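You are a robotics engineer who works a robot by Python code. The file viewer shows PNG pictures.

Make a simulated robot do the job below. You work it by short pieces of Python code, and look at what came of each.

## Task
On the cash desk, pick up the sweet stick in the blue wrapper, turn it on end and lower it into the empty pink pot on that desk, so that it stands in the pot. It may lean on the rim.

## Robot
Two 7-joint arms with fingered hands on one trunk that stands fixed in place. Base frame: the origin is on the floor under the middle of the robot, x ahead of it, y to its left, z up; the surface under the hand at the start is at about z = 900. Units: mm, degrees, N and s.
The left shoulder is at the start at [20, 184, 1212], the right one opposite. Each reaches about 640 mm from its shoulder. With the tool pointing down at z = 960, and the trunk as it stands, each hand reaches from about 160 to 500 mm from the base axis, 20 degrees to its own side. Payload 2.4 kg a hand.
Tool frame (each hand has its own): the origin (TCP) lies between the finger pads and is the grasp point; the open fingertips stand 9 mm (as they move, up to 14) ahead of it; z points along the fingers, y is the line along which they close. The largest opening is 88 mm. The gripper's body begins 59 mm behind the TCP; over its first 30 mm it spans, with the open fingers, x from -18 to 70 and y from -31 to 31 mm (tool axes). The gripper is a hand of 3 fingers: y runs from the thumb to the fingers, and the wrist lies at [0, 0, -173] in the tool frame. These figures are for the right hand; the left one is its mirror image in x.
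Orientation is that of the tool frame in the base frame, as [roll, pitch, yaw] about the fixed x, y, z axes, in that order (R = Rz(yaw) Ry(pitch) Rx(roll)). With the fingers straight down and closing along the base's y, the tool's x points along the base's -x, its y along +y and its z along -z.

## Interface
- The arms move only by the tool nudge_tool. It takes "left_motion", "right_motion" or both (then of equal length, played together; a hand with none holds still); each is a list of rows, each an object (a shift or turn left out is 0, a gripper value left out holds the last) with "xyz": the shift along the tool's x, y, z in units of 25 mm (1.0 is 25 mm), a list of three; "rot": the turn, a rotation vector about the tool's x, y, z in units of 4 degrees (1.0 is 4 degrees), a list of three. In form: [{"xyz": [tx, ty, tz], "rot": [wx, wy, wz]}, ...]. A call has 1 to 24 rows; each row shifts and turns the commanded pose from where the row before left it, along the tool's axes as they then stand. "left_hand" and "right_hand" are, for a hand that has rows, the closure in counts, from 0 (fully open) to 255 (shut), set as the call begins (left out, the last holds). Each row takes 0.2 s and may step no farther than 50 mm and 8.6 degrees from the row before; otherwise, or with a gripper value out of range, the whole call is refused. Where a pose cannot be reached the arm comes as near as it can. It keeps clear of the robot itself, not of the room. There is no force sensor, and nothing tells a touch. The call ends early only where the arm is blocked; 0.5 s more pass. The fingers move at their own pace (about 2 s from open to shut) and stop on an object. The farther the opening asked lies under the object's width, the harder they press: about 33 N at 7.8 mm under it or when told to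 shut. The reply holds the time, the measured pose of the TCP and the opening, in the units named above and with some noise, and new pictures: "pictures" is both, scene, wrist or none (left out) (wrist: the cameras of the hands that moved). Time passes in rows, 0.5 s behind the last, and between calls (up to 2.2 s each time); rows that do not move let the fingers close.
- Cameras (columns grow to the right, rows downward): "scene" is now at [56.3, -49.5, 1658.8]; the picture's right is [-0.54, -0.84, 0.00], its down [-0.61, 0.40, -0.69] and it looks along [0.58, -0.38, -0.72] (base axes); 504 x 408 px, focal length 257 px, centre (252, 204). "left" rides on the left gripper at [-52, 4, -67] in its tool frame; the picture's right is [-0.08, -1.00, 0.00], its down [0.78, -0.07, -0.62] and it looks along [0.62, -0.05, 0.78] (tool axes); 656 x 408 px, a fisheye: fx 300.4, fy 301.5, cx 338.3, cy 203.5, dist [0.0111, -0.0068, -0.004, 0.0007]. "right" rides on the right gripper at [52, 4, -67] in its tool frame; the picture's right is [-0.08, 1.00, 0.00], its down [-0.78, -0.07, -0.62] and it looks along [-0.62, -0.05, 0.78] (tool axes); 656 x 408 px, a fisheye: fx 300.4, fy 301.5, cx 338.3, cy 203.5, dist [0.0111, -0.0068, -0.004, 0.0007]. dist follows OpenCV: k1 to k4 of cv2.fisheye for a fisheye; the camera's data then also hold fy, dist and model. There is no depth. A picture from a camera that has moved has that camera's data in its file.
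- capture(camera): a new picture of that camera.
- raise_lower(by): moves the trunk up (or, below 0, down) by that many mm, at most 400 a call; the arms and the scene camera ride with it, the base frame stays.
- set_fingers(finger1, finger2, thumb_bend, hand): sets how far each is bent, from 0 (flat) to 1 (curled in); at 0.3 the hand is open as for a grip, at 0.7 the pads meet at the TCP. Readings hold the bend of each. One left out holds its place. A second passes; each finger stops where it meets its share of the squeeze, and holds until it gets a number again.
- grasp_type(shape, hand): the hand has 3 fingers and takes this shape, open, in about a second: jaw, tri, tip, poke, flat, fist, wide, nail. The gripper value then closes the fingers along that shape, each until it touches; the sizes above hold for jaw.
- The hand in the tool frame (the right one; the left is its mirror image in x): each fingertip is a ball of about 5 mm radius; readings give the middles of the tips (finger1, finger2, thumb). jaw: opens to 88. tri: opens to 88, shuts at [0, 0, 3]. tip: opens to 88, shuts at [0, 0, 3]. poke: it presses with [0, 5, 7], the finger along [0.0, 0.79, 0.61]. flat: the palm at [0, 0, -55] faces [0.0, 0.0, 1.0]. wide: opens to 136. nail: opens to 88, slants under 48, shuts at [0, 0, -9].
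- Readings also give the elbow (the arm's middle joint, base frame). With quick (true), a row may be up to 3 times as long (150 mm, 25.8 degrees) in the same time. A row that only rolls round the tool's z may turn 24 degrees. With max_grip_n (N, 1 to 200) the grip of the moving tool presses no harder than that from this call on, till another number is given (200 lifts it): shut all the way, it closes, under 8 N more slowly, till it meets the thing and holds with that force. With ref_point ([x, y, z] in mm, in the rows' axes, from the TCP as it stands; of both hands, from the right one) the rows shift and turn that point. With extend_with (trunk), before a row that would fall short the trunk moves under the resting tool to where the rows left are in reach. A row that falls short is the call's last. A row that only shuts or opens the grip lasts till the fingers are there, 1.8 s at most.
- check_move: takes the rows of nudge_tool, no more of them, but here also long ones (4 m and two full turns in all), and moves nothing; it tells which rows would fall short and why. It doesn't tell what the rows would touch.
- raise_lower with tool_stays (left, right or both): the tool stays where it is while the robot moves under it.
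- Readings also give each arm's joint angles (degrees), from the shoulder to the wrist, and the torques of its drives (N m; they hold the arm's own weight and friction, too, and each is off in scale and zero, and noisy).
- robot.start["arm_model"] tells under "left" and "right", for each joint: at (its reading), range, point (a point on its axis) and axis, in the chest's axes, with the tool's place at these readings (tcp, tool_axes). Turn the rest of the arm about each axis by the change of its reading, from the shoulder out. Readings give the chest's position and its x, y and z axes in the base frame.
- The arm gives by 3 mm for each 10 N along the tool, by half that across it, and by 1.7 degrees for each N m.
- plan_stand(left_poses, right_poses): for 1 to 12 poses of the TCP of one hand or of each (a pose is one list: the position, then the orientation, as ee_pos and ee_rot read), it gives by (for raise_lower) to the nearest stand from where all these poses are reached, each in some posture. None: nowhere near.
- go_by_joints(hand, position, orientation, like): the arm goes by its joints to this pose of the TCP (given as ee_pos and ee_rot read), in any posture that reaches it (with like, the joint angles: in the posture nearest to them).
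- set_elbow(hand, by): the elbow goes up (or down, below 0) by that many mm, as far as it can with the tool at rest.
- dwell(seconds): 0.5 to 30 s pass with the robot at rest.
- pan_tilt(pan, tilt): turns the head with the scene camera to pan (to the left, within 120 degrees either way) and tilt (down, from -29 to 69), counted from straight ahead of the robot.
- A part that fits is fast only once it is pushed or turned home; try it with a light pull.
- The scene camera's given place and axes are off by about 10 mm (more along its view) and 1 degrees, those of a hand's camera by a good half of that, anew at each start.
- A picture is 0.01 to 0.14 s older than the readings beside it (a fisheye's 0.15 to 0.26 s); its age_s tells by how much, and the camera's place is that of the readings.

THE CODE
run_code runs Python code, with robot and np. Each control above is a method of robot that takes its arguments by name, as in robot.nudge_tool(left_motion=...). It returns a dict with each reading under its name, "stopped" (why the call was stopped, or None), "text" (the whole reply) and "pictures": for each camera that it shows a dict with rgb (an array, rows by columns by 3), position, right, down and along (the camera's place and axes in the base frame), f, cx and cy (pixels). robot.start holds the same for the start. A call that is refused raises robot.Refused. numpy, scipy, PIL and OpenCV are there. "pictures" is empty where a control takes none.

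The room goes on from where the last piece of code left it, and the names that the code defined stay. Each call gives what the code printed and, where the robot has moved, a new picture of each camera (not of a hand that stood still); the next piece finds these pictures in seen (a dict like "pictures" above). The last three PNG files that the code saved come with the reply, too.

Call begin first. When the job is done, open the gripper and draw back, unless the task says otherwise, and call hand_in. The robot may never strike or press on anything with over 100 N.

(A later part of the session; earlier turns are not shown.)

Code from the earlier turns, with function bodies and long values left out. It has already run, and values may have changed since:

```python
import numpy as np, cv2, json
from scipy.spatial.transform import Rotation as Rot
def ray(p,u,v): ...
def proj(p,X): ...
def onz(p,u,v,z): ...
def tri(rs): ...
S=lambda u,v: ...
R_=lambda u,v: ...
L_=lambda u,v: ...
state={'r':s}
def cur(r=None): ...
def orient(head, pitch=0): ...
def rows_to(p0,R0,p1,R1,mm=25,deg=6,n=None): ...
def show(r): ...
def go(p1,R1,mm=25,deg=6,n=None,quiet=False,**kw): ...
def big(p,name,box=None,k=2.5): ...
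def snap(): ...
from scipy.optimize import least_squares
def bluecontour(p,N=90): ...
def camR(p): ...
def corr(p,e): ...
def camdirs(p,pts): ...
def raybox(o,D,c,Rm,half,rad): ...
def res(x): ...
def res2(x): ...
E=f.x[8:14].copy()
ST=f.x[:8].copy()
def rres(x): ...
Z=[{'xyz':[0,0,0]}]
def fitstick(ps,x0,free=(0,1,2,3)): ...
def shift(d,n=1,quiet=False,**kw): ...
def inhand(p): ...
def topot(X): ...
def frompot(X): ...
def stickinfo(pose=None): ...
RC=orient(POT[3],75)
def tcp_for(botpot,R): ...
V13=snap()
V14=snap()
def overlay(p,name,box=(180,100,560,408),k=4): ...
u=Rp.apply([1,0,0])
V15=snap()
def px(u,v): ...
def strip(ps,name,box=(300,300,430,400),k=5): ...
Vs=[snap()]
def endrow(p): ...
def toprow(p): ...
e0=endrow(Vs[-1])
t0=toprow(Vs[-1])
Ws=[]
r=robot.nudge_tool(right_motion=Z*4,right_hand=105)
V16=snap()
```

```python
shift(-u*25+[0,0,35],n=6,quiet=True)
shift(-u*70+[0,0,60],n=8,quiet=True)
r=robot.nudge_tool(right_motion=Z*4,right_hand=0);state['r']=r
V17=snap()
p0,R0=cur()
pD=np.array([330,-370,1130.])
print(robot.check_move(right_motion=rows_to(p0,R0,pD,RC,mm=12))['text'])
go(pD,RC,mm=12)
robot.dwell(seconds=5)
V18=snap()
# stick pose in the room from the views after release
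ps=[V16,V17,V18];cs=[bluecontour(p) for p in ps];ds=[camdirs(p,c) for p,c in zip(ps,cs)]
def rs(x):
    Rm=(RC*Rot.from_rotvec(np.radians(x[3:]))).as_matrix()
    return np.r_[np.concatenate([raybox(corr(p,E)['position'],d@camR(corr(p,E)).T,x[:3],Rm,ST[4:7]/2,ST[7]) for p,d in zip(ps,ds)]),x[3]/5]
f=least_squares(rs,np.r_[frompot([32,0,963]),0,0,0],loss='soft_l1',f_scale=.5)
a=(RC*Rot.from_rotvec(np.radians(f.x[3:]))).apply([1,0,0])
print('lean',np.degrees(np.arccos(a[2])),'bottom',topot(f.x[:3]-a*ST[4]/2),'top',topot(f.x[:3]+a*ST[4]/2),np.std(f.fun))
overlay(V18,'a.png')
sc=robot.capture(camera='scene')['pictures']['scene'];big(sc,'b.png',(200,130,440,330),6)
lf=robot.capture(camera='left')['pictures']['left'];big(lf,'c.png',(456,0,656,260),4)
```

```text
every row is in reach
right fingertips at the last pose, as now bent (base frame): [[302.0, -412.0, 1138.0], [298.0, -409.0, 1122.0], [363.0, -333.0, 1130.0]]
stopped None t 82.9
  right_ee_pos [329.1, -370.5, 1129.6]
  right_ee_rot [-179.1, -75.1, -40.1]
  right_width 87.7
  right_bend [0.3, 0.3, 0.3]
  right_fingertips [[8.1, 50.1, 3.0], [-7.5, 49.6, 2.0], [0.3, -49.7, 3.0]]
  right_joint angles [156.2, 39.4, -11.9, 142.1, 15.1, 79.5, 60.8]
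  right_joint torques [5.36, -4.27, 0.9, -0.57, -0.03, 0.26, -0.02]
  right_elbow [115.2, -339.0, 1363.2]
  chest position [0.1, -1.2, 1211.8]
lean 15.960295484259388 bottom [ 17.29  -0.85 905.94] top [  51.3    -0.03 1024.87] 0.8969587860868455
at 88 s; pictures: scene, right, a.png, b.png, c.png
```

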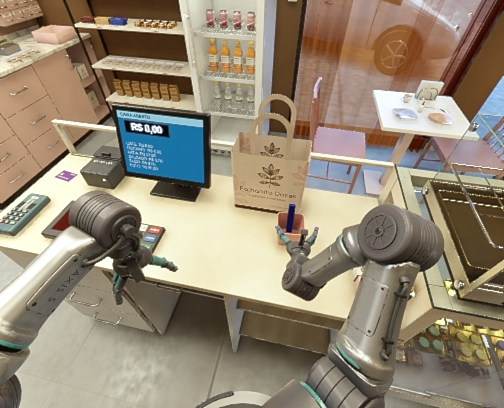

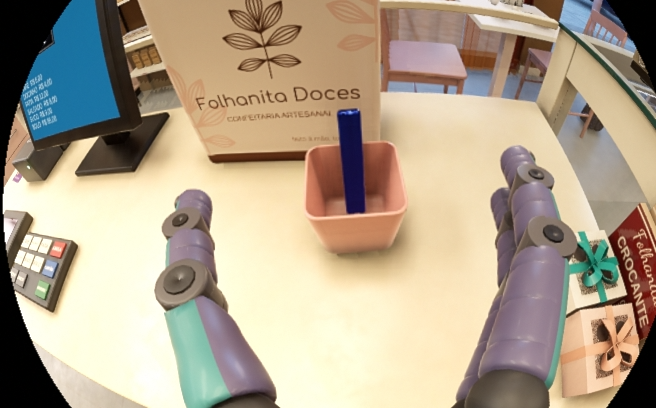

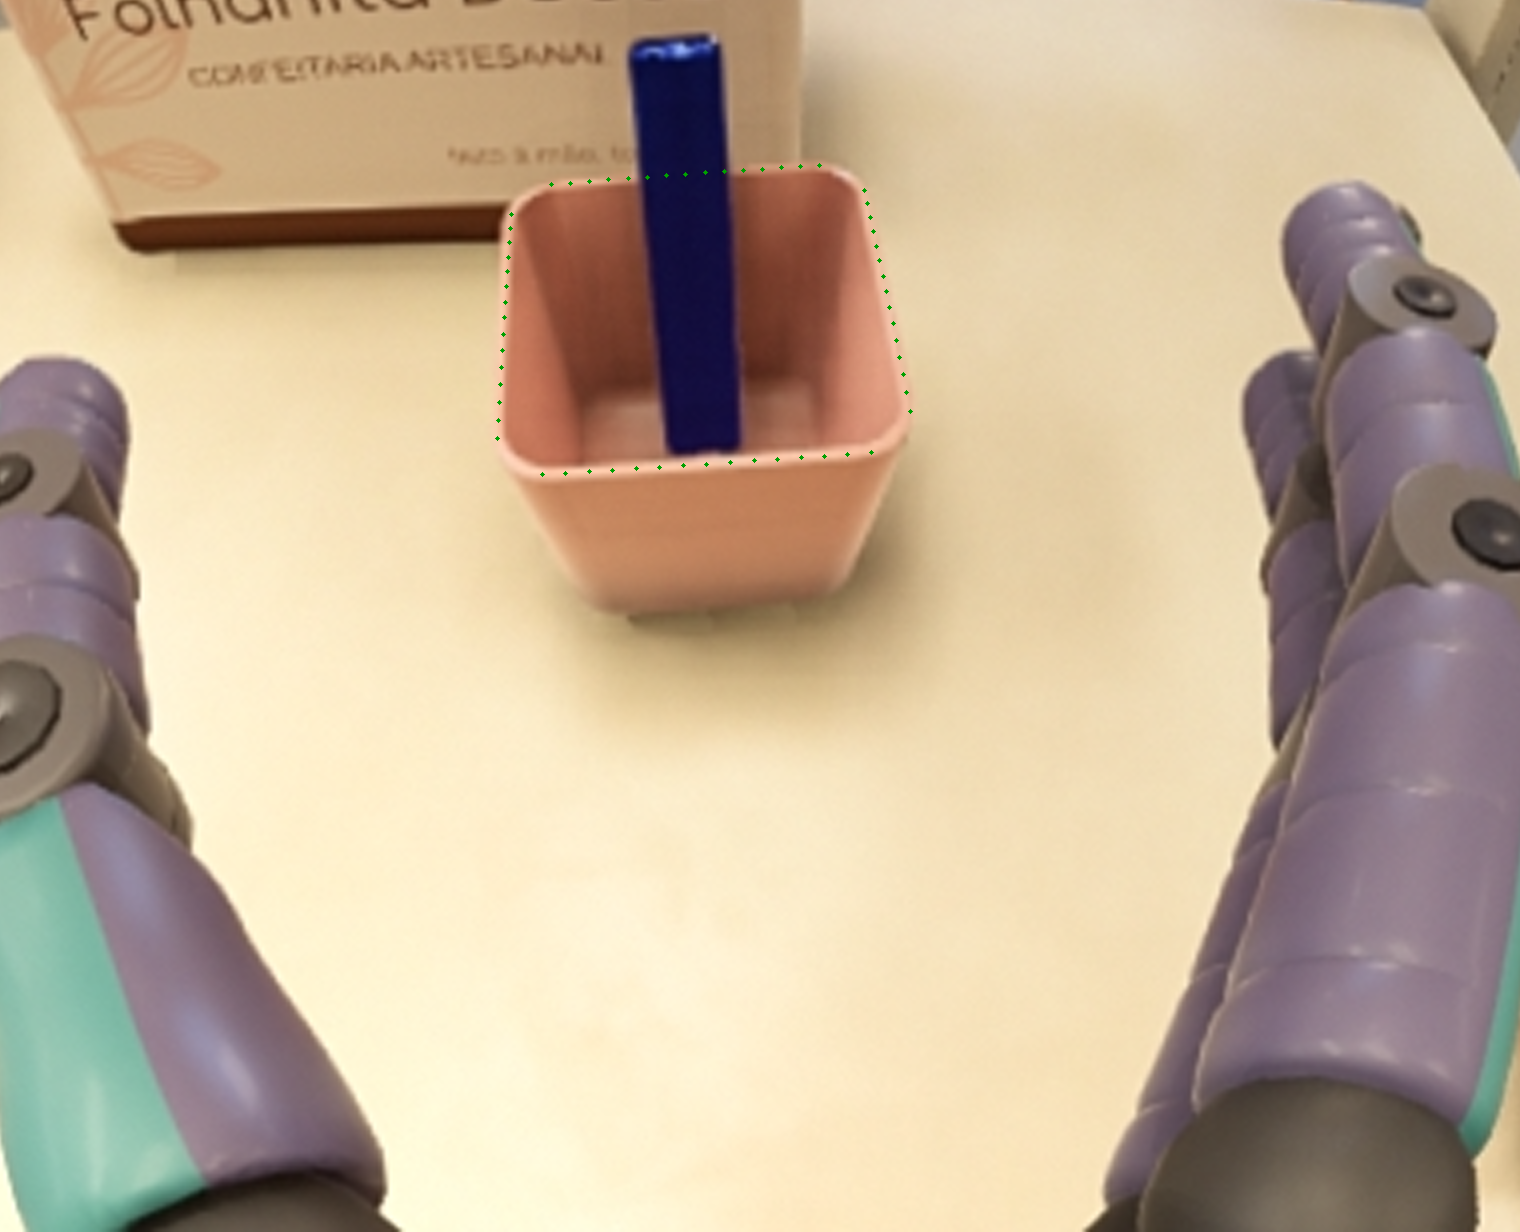

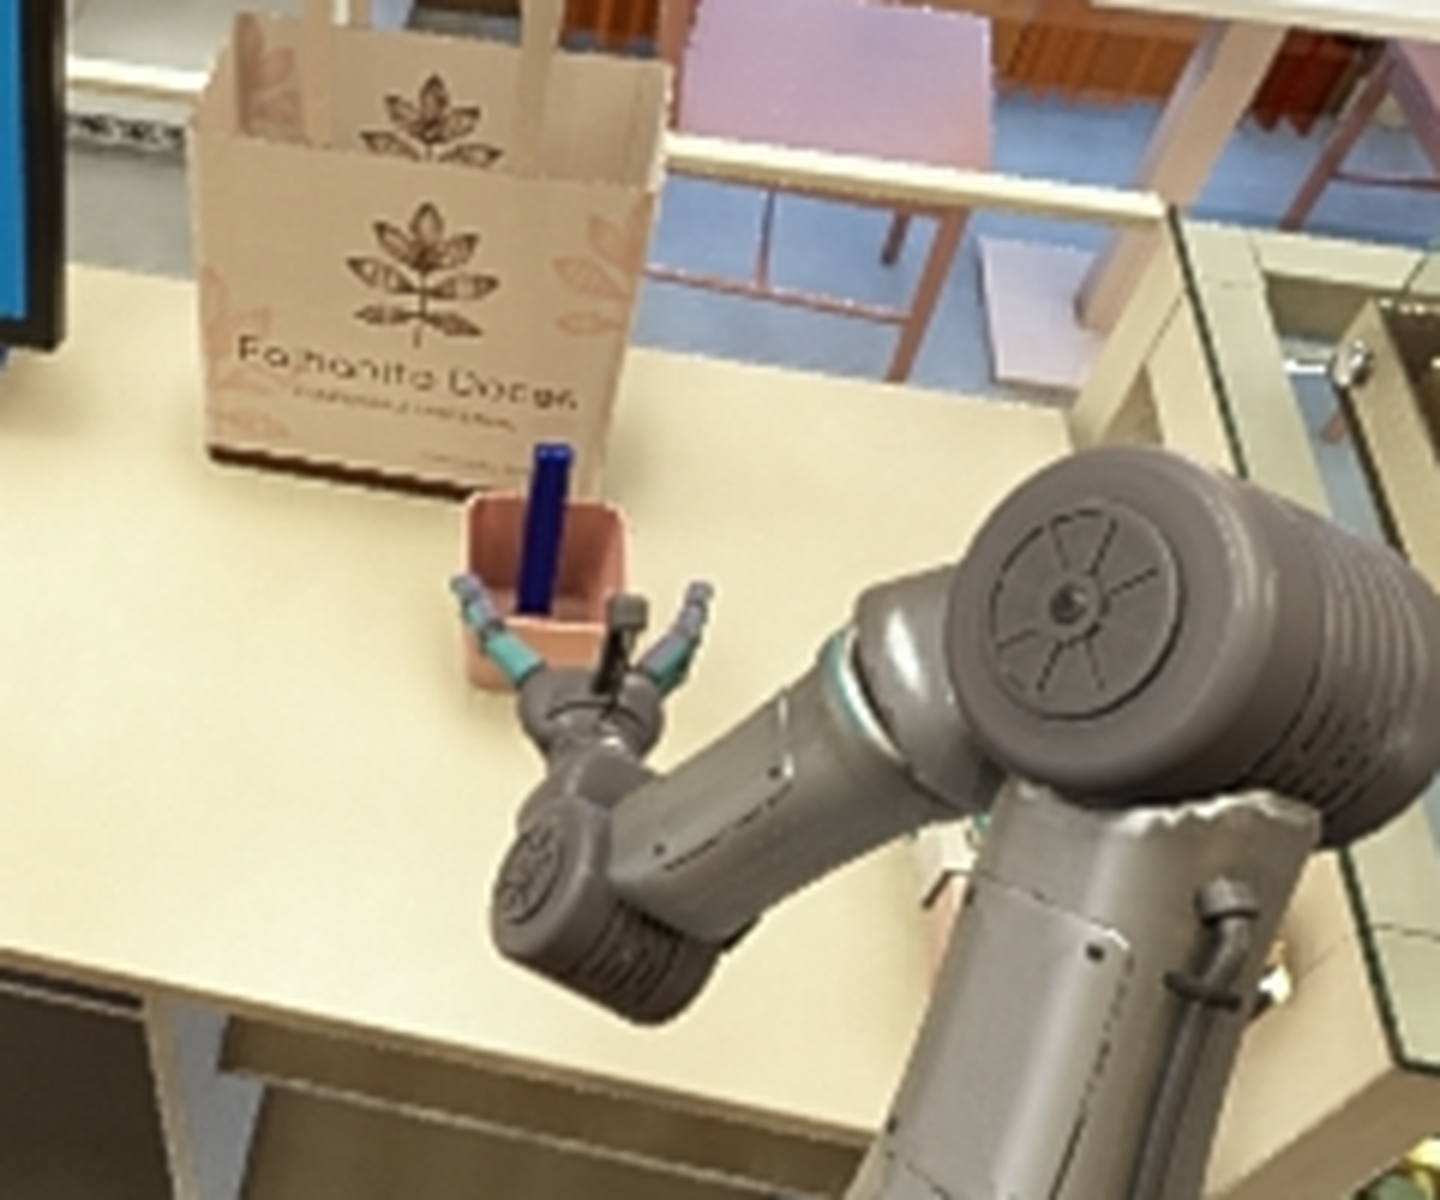

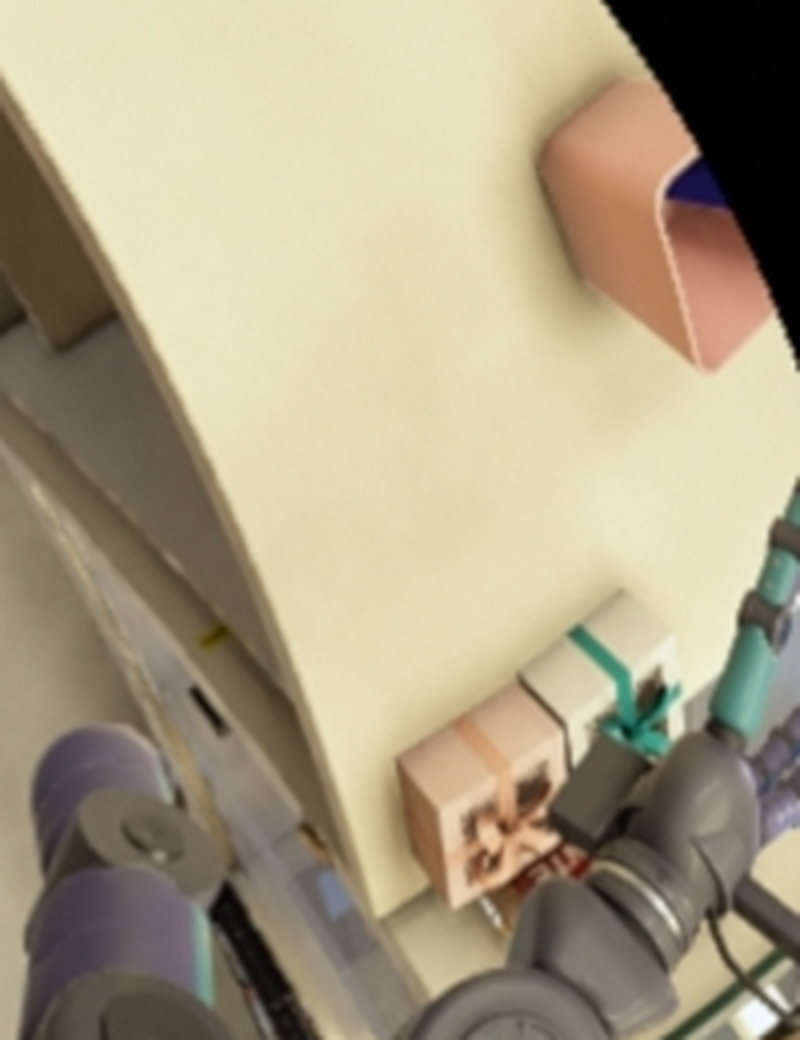

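Request:
hand_in()

```text
Handed in.
```

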